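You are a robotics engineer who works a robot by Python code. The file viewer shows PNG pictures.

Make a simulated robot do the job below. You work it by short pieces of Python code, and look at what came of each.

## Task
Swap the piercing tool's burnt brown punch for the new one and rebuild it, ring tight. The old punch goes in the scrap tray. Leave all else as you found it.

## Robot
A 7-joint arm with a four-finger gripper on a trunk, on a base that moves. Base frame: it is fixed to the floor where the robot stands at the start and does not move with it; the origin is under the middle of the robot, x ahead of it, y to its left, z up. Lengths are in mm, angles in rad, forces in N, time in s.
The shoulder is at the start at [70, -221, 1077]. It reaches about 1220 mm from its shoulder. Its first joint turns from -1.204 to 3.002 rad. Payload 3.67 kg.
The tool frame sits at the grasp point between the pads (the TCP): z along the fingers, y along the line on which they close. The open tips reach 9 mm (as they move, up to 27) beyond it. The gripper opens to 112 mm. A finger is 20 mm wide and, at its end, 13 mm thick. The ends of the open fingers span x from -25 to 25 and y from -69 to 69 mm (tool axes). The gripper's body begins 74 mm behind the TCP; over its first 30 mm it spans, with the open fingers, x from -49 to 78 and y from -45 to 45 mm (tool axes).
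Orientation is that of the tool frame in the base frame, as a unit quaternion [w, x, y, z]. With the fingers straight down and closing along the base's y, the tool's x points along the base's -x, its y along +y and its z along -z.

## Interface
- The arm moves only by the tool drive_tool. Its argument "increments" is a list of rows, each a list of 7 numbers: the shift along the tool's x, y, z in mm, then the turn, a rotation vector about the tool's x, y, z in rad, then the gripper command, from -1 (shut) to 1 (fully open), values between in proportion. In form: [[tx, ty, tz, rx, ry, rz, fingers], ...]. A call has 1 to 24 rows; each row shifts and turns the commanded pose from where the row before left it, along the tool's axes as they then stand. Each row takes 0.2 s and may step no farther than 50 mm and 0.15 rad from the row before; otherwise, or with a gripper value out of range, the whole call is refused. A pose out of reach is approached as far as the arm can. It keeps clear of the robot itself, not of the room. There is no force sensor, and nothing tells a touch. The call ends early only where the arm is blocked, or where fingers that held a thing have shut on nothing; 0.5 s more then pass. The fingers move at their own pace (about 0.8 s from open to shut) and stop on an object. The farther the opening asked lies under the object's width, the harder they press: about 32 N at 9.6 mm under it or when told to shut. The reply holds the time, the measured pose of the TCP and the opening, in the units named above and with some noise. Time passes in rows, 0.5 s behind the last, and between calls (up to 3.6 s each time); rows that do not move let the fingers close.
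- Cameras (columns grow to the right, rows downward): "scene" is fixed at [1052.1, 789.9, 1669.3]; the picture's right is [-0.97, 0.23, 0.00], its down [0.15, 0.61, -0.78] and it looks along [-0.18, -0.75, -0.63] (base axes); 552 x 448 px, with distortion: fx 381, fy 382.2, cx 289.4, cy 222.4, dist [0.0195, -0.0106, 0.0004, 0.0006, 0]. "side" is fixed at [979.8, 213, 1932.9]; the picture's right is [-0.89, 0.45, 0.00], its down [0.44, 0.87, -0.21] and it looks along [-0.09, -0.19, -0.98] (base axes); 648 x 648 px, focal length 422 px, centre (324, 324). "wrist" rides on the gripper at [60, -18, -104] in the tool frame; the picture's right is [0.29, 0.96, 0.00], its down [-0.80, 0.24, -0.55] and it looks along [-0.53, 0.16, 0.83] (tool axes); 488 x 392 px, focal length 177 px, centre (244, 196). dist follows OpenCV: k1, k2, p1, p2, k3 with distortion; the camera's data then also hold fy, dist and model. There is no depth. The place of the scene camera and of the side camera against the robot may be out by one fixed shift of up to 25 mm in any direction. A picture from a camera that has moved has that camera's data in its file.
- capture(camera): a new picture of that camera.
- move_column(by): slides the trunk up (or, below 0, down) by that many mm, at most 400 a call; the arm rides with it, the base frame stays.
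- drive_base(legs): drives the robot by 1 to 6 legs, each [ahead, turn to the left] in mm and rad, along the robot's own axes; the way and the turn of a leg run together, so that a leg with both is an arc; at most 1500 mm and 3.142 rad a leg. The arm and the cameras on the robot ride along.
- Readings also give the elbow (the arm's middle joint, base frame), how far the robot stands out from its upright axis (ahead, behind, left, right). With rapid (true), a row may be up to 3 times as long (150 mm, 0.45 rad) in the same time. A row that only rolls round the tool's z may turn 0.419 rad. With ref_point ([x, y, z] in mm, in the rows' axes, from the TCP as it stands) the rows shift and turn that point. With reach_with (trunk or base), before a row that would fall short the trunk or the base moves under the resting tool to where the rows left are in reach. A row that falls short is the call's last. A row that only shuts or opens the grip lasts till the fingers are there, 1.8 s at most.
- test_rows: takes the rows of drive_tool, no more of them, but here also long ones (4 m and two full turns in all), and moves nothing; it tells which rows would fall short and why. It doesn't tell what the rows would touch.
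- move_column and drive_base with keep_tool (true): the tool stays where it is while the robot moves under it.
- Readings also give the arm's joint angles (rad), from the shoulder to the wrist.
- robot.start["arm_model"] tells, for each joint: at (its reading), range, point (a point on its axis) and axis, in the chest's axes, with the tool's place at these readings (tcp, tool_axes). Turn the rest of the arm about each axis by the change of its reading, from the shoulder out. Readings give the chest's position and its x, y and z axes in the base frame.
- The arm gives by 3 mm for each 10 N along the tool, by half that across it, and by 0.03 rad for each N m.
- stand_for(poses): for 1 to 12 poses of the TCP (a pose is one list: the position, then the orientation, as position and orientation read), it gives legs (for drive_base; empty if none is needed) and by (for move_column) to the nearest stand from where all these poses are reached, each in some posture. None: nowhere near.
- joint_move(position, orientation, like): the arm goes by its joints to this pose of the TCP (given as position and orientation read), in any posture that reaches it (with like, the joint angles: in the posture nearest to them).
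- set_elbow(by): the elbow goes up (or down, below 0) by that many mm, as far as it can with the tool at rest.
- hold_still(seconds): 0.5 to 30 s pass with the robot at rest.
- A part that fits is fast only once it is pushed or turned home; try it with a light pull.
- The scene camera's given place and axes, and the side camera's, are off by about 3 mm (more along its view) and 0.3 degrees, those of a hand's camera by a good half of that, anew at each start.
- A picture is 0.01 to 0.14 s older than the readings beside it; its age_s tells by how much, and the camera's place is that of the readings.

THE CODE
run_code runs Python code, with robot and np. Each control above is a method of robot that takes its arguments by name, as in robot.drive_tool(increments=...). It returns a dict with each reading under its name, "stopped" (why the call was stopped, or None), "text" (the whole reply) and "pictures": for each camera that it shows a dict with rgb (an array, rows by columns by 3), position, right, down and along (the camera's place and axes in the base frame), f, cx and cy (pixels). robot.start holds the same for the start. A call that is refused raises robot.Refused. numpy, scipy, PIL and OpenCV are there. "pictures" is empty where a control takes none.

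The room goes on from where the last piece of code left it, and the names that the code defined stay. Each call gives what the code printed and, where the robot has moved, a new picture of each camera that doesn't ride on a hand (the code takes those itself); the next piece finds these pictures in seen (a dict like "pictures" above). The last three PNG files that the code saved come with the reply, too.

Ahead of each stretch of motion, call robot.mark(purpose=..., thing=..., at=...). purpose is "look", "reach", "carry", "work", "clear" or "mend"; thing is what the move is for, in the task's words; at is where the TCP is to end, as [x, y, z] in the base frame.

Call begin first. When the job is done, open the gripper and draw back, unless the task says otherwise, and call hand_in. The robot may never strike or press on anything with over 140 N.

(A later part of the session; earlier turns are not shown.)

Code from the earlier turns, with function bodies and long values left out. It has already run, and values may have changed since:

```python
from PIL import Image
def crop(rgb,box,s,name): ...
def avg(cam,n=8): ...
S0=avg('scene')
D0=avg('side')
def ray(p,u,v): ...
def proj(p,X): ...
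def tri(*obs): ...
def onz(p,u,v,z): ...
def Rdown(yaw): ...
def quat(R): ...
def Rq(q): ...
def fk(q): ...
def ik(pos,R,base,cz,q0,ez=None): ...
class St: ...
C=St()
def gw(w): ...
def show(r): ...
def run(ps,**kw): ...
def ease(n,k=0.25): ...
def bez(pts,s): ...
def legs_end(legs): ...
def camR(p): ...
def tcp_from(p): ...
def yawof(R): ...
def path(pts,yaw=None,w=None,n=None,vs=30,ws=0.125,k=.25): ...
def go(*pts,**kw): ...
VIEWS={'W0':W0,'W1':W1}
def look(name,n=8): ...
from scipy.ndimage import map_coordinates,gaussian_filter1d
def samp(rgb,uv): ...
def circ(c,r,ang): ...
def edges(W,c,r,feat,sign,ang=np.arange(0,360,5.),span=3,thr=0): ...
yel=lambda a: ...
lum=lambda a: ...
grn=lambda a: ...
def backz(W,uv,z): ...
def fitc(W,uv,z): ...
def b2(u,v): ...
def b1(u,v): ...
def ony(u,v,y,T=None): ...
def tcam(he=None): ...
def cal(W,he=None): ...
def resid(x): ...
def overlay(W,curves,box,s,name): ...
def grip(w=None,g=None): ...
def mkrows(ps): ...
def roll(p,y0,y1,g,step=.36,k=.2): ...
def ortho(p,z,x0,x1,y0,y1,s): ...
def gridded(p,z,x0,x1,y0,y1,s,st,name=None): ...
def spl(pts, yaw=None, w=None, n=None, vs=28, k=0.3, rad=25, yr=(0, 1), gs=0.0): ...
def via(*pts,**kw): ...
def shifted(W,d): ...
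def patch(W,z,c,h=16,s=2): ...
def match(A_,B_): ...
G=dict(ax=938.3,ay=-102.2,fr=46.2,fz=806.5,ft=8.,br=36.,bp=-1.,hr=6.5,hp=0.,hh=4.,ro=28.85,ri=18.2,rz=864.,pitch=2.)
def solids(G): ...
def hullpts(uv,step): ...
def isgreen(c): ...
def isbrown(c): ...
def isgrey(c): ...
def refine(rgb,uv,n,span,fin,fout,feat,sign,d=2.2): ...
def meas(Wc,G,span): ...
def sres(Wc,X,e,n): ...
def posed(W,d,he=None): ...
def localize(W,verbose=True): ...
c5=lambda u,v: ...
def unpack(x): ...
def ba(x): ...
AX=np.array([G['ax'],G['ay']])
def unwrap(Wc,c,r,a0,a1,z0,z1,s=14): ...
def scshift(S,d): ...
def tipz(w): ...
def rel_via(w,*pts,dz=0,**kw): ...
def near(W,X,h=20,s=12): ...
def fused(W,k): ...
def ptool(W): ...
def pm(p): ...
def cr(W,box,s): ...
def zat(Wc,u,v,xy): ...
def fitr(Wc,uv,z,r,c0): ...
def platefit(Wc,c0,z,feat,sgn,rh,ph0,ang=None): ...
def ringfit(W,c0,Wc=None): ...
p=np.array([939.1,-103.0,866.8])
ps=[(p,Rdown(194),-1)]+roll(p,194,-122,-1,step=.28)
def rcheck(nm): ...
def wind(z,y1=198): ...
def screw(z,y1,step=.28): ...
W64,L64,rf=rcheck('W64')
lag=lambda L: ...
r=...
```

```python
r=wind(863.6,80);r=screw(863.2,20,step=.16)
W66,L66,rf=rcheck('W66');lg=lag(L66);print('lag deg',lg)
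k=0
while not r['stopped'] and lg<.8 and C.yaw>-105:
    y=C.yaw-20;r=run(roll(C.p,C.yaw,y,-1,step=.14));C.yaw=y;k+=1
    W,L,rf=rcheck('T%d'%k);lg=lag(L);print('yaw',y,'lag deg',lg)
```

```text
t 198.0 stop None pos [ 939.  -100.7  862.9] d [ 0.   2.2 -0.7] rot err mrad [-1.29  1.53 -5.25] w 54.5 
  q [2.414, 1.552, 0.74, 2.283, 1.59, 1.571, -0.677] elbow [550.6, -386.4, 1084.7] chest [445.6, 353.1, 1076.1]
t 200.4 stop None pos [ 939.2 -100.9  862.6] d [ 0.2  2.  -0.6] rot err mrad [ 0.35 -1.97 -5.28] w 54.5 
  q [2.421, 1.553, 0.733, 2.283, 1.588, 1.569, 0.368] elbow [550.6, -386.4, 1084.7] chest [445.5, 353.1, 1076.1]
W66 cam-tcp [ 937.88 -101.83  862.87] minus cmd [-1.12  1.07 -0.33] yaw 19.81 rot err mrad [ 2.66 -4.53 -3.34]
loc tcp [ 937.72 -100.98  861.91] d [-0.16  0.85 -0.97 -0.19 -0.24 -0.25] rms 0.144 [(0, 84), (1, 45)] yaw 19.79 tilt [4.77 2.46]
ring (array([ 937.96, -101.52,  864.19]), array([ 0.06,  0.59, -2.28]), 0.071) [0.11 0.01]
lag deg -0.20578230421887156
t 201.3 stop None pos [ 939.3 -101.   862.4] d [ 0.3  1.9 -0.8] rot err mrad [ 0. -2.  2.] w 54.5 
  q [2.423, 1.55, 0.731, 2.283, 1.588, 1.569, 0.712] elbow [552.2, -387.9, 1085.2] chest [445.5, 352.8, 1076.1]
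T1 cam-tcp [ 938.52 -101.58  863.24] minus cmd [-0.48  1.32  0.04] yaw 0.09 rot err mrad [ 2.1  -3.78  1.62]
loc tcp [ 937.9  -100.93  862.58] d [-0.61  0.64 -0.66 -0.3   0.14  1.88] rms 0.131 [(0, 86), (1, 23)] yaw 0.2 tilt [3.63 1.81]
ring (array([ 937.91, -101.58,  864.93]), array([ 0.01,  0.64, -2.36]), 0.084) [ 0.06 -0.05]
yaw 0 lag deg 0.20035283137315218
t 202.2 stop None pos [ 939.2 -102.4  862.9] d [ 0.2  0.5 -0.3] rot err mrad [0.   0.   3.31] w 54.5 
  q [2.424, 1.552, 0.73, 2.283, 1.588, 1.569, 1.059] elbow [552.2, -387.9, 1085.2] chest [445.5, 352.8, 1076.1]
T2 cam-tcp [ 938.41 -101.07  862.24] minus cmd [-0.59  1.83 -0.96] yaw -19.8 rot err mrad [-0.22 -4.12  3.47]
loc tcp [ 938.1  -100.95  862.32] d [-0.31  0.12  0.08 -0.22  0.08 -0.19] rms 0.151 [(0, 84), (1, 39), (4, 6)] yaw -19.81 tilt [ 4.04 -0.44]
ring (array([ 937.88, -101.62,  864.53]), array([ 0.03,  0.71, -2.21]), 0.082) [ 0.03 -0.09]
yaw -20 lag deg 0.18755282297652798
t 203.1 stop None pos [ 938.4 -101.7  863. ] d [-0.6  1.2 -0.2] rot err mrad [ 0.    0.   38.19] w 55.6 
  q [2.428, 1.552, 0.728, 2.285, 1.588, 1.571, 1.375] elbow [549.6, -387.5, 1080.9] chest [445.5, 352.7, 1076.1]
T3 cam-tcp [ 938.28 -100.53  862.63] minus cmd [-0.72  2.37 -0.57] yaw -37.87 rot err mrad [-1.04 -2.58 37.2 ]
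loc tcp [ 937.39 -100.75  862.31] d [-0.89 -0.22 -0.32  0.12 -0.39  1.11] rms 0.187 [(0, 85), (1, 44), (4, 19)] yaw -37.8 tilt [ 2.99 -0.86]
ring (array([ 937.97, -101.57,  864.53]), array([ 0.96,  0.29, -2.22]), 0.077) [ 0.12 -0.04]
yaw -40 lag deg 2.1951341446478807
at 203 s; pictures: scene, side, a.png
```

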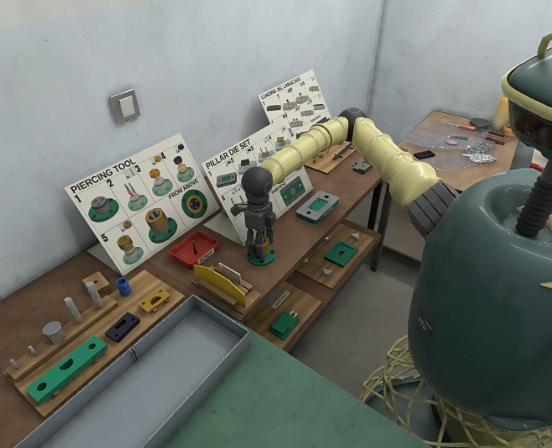

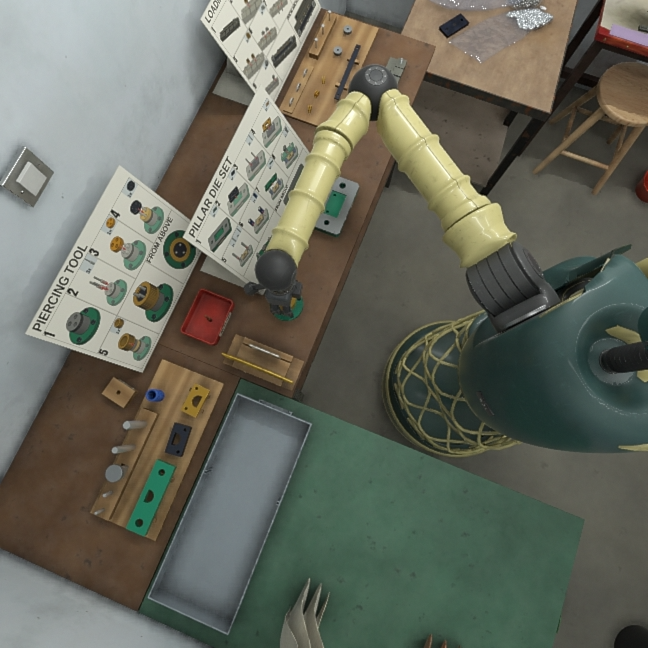

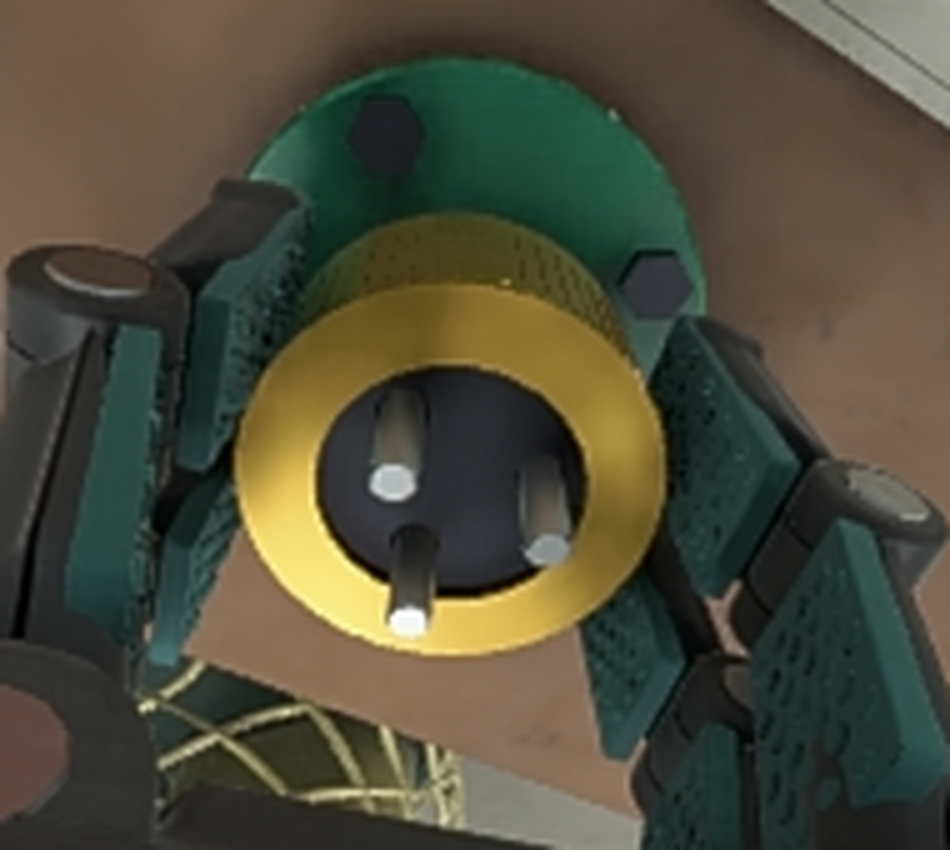

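```python
Wa=VIEWS['T3'];La=L
r=run(roll(C.p,-40,-50,-1,step=.08));C.yaw=-50
W,L,rf=rcheck('T4');print(lag(L))
def knurl(L):
    an=np.arange(-75,15,.1);zs=np.linspace(860,838,120);X=np.concatenate([circ([*AX,z],G['ro'],an) for z in zs])
    a=lum(samp(L['rgb'],proj(L,X).reshape(len(zs),len(an),2)));a=a-gaussian_filter1d(a,40,axis=1);return a
ka,kb=knurl(La),knurl(L)
Image.fromarray(np.clip(128+8*np.vstack([ka,kb]),0,255).astype(np.uint8)).save('b.png')
a,b=ka.mean(0),kb.mean(0);cc=[np.corrcoef(a[150:-150],np.roll(b,s)[150:-150])[0,1] for s in range(-30,121,5)];print(np.round(cc,2))
```

```text
t 204.0 stop None pos [ 937.7 -100.8  863.4] d [-1.3  2.1  0.2] rot err mrad [ 2.54  5.44 16.93] w 55.0 
  q [2.428, 1.552, 0.726, 2.283, 1.593, 1.569, 1.571] elbow [551.2, -389.6, 1084.6] chest [445.4, 353.3, 1076.1]
T4 cam-tcp [937.65 -98.81 862.73] minus cmd [-1.35  4.09 -0.47] yaw -48.98 rot err mrad [ 3.64  0.12 17.88]
loc tcp [937.41 -99.31 862.46] d [-0.24 -0.5  -0.27 -0.41  0.13 -1.8 ] rms 0.213 [(0, 90), (1, 44), (4, 46)] yaw -49.08 tilt [-0.28  3.23]
ring (array([ 938.  , -101.59,  864.72]), array([ 2.11,  1.04, -2.27]), 0.067) [ 0.15 -0.06]
0.9212422688661945
[-0.47 -0.45 -0.32 -0.07  0.25  0.53  0.65  0.56  0.29 -0.04 -0.33 -0.53 -0.61 -0.56 -0.35 -0.01  0.39  0.71  0.82  0.66  0.32 -0.09 -0.43 -0.64 -0.7  -0.59
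 -0.32  0.06  0.48  0.78  0.87]
at 204 s; pictures: scene, side, a.png, b.png
```

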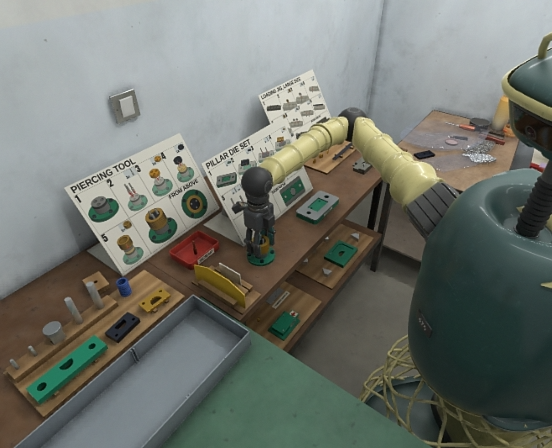

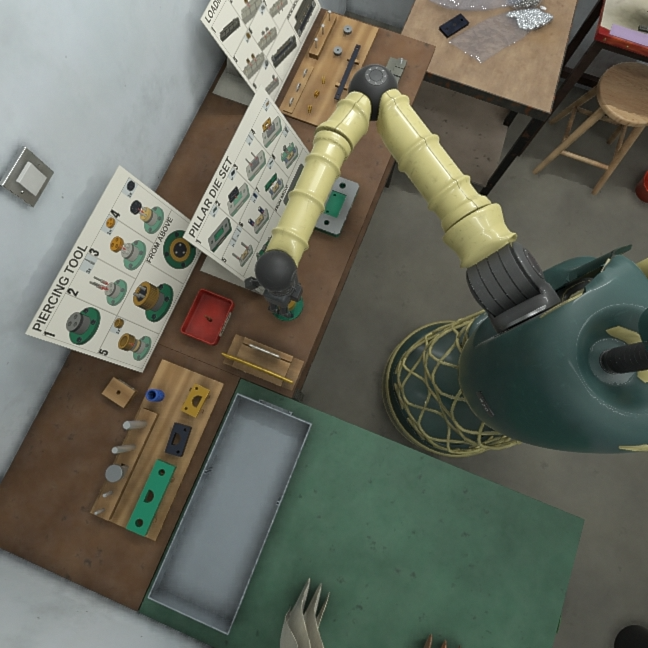

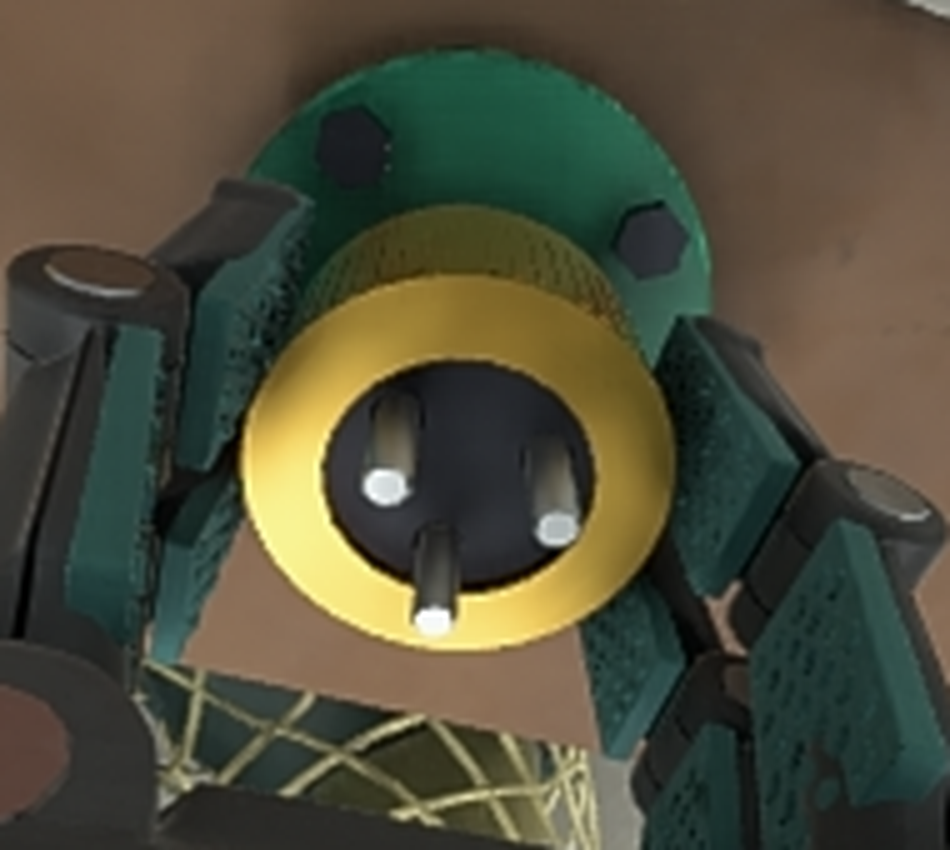

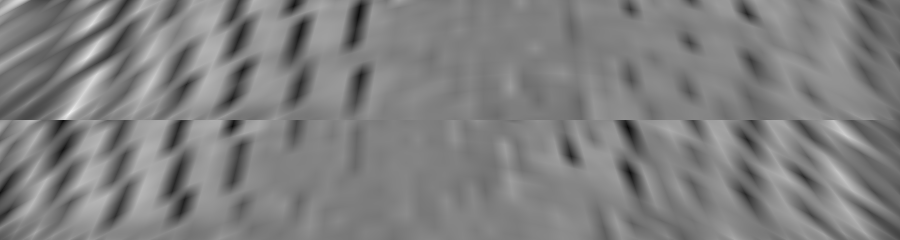

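```python
Lb=L
r=run(roll(C.p,-50,-53.3,-1,step=.08));C.yaw=-53.3
W,L,rf=rcheck('T5');print(lag(L),yawof(L['R'])-yawof(Lb['R']))
ka,kb=knurl(Lb),knurl(L)
Image.fromarray(np.clip(128+8*np.vstack([ka,kb]),0,255).astype(np.uint8)).save('b.png')
a,b=ka.mean(0),kb.mean(0);print([(s/10,round(np.corrcoef(a[100:-150],np.roll(b,s)[100:-150])[0,1],2)) for s in range(-10,41,5)])
```

```text
t 204.6 stop None pos [ 937.9 -102.1  863.1] d [-1.1  0.8 -0.1] rot err mrad [ 3.58  2.68 -3.3 ] w 55.2 
  q [2.428, 1.552, 0.726, 2.281, 1.593, 1.567, 1.646] elbow [551.2, -389.6, 1084.6] chest [445.5, 352.8, 1076.1]
T5 cam-tcp [ 938.63 -101.4   863.19] minus cmd [-0.37  1.5  -0.01] yaw -53.57 rot err mrad [ 4.86  2.15 -4.63]
loc tcp [ 938.23 -100.5   862.03] d [-0.4   0.9  -1.16 -0.68 -0.19  1.39] rms 0.246 [(0, 88), (1, 32), (4, 47)] yaw -53.49 tilt [-1.96  4.18]
ring (array([ 938.05, -101.64,  864.38]), array([ 0.8 ,  0.83, -2.35]), 0.083) [ 0.2  -0.11]
-0.18569045675073426 -4.406932725616905
[(-1.0, np.float64(0.2)), (-0.5, np.float64(0.55)), (0.0, np.float64(0.73)), (0.5, np.float64(0.65)), (1.0, np.float64(0.37)), (1.5, np.float64(0.01)), (2.0, np.float64(-0.3)), (2.5, np.float64(-0.5)), (3.0, np.float64(-0.59)), (3.5, np.float64(-0.55)), (4.0, np.float64(-0.36))]
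at 205 s; pictures: scene, side, a.png, b.png
```

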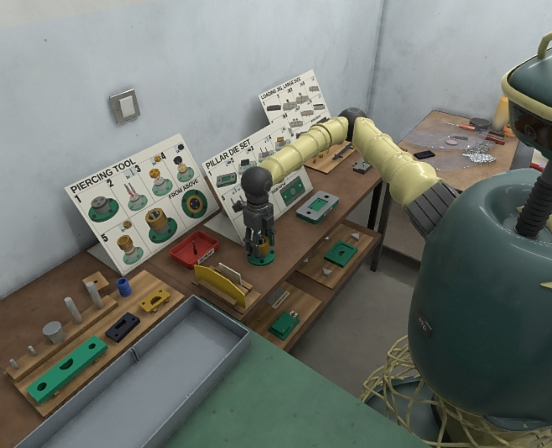

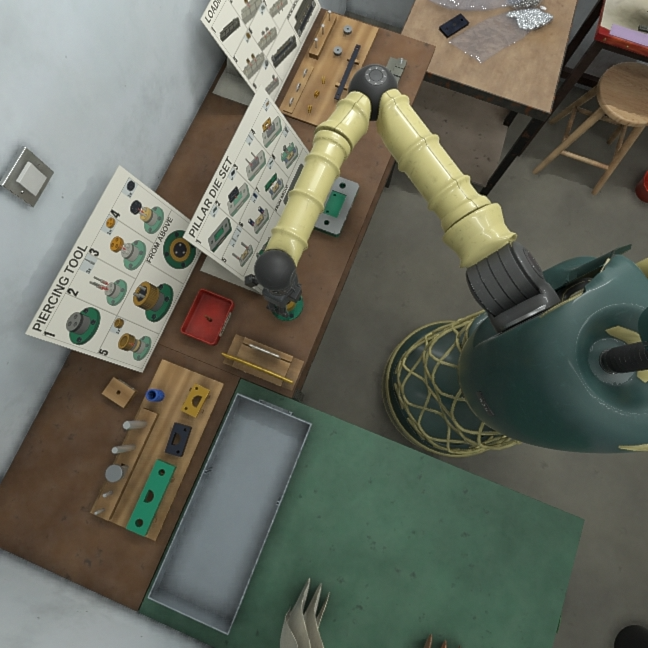

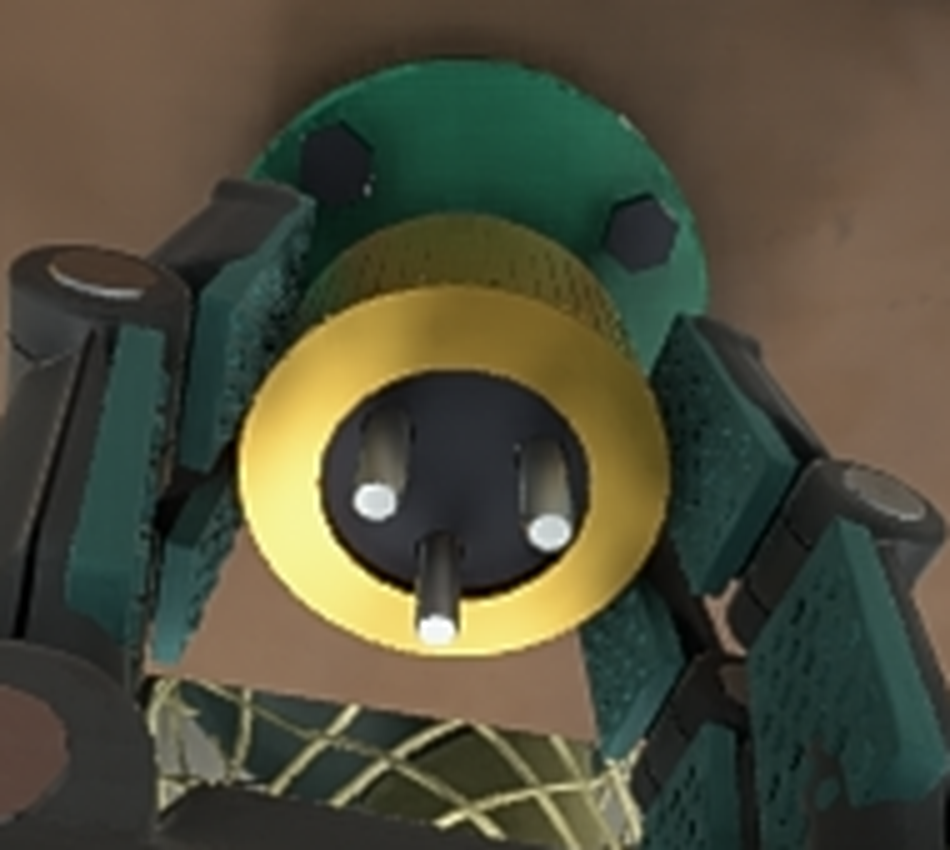

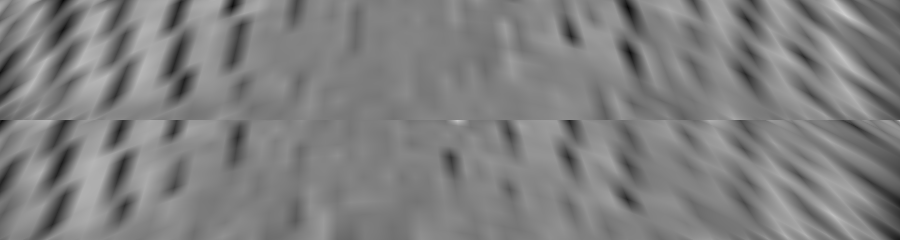

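```python
robot.mark(purpose='clear',thing='piercing tool',at=[915,-75,1000])
r=rel_via(84,[*C.p[:2],945],[915,-75,1000],vs=20,rad=25,w2=112,gs=.45)
W70=look('W70');L70=localize(W70);crop(W70['rgb'],(0,0,488,392),2,'a.png')
S9=avg('scene');D9=avg('side')
Image.fromarray(np.hstack([cr(S0,(160,205,310,315),4),cr(S9,(160,205,310,315),4)])).save('b.png')
df=lambda a,b:np.clip(3*np.abs(a['rgb'].astype(float)*b['rgb'][:200,:150].mean()/a['rgb'][:200,:150].mean()-b['rgb']),0,255).astype(np.uint8)
Image.fromarray(np.hstack([df(D0,D9),np.pad(df(S0,S9),((0,200),(0,0),(0,0)))])).save('c.png')
```

```text
t 207.0 stop None pos [ 913.1  -73.2 1000.3] d [-1.9  1.8  0.3] rot err mrad [ 6.26 -0.9  -5.98] w 112.0 
  q [2.595, 1.503, 0.873, 2.311, 1.838, 1.763, 1.737] elbow [562.1, -388.5, 1120.4] chest [445.4, 353.0, 1076.1]
W70 cam-tcp [913.73 -71.99 999.76] minus cmd [-1.27  3.01 -0.24] yaw -53.47 rot err mrad [ 5.77 -3.27 -3.02]
loc tcp [913.52 -72.78 998.7 ] d [-0.21 -0.8  -1.06 -0.25 -0.23 -0.4 ] rms 0.124 [(0, 124), (1, 23), (4, 15)] yaw -53.5 tilt [3.51 5.51]
at 207 s; pictures: scene, side, a.png, b.png, c.png
```

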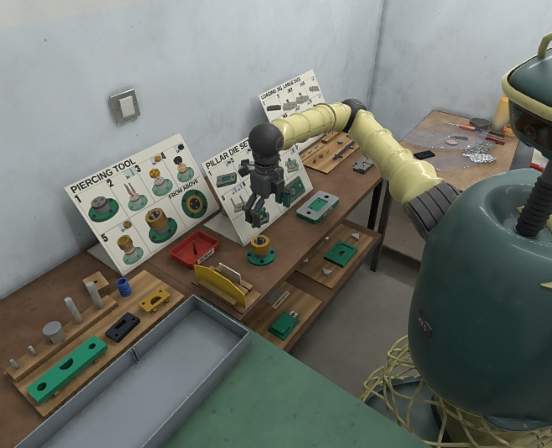

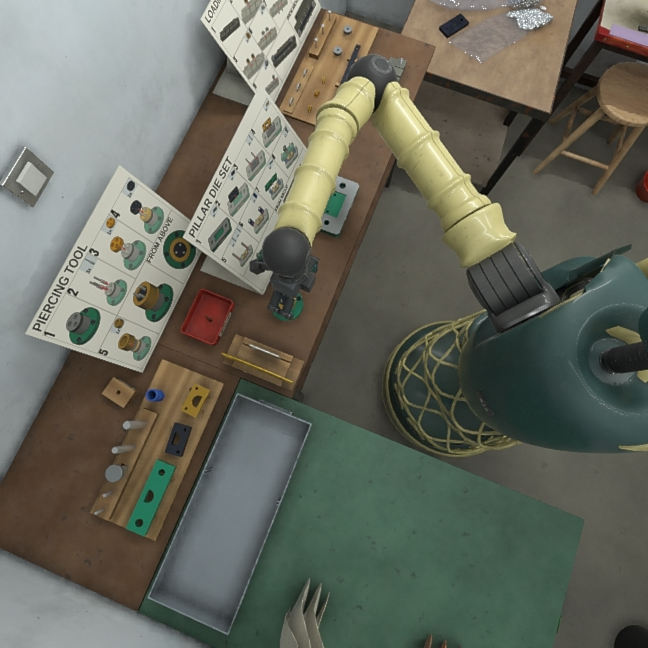

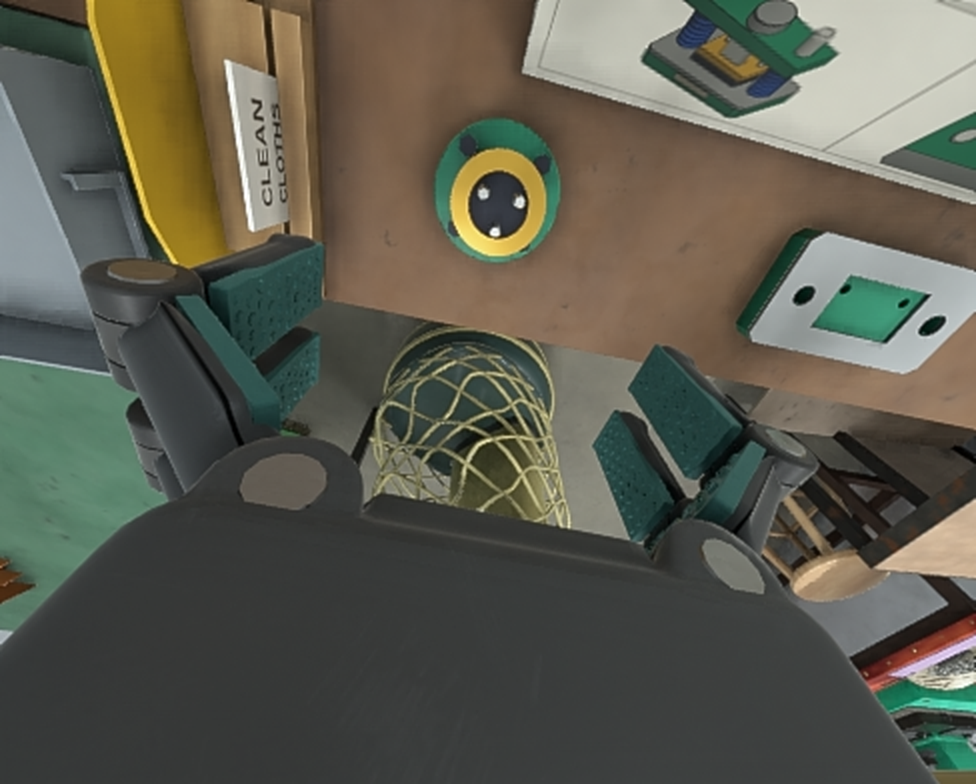

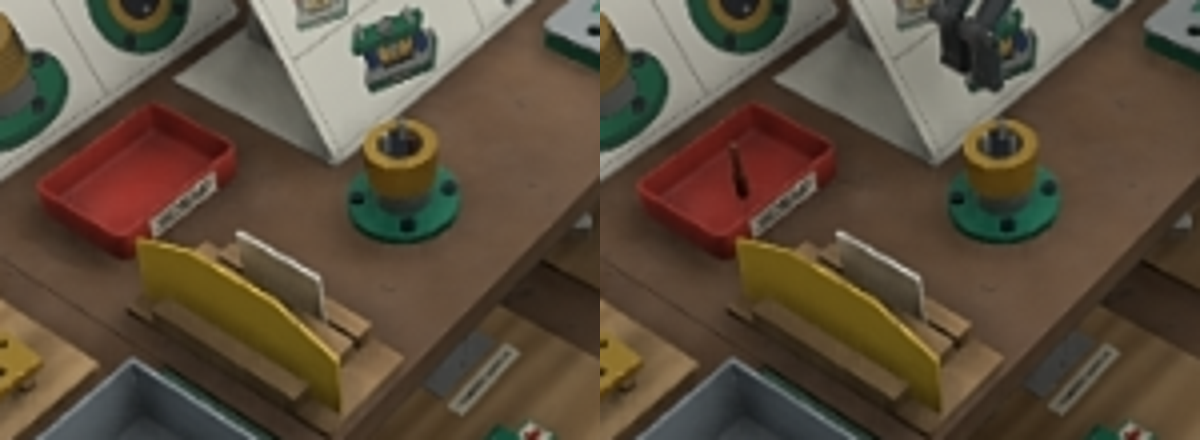

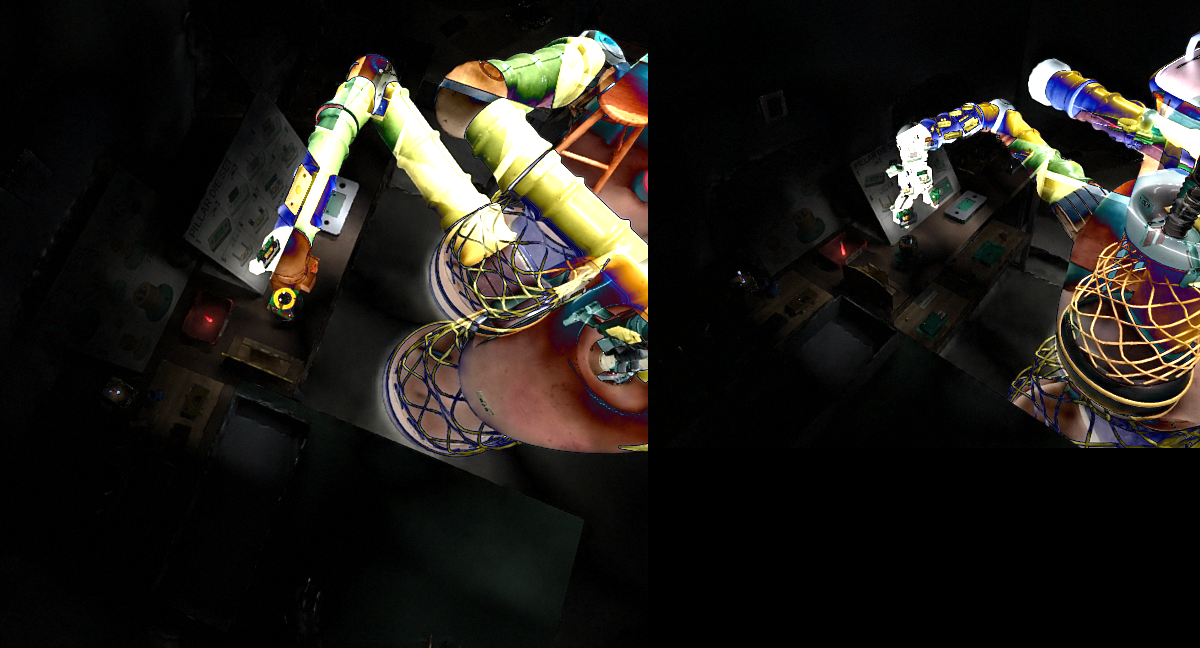

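Request:
hand_in()

```text
Handed in.
```

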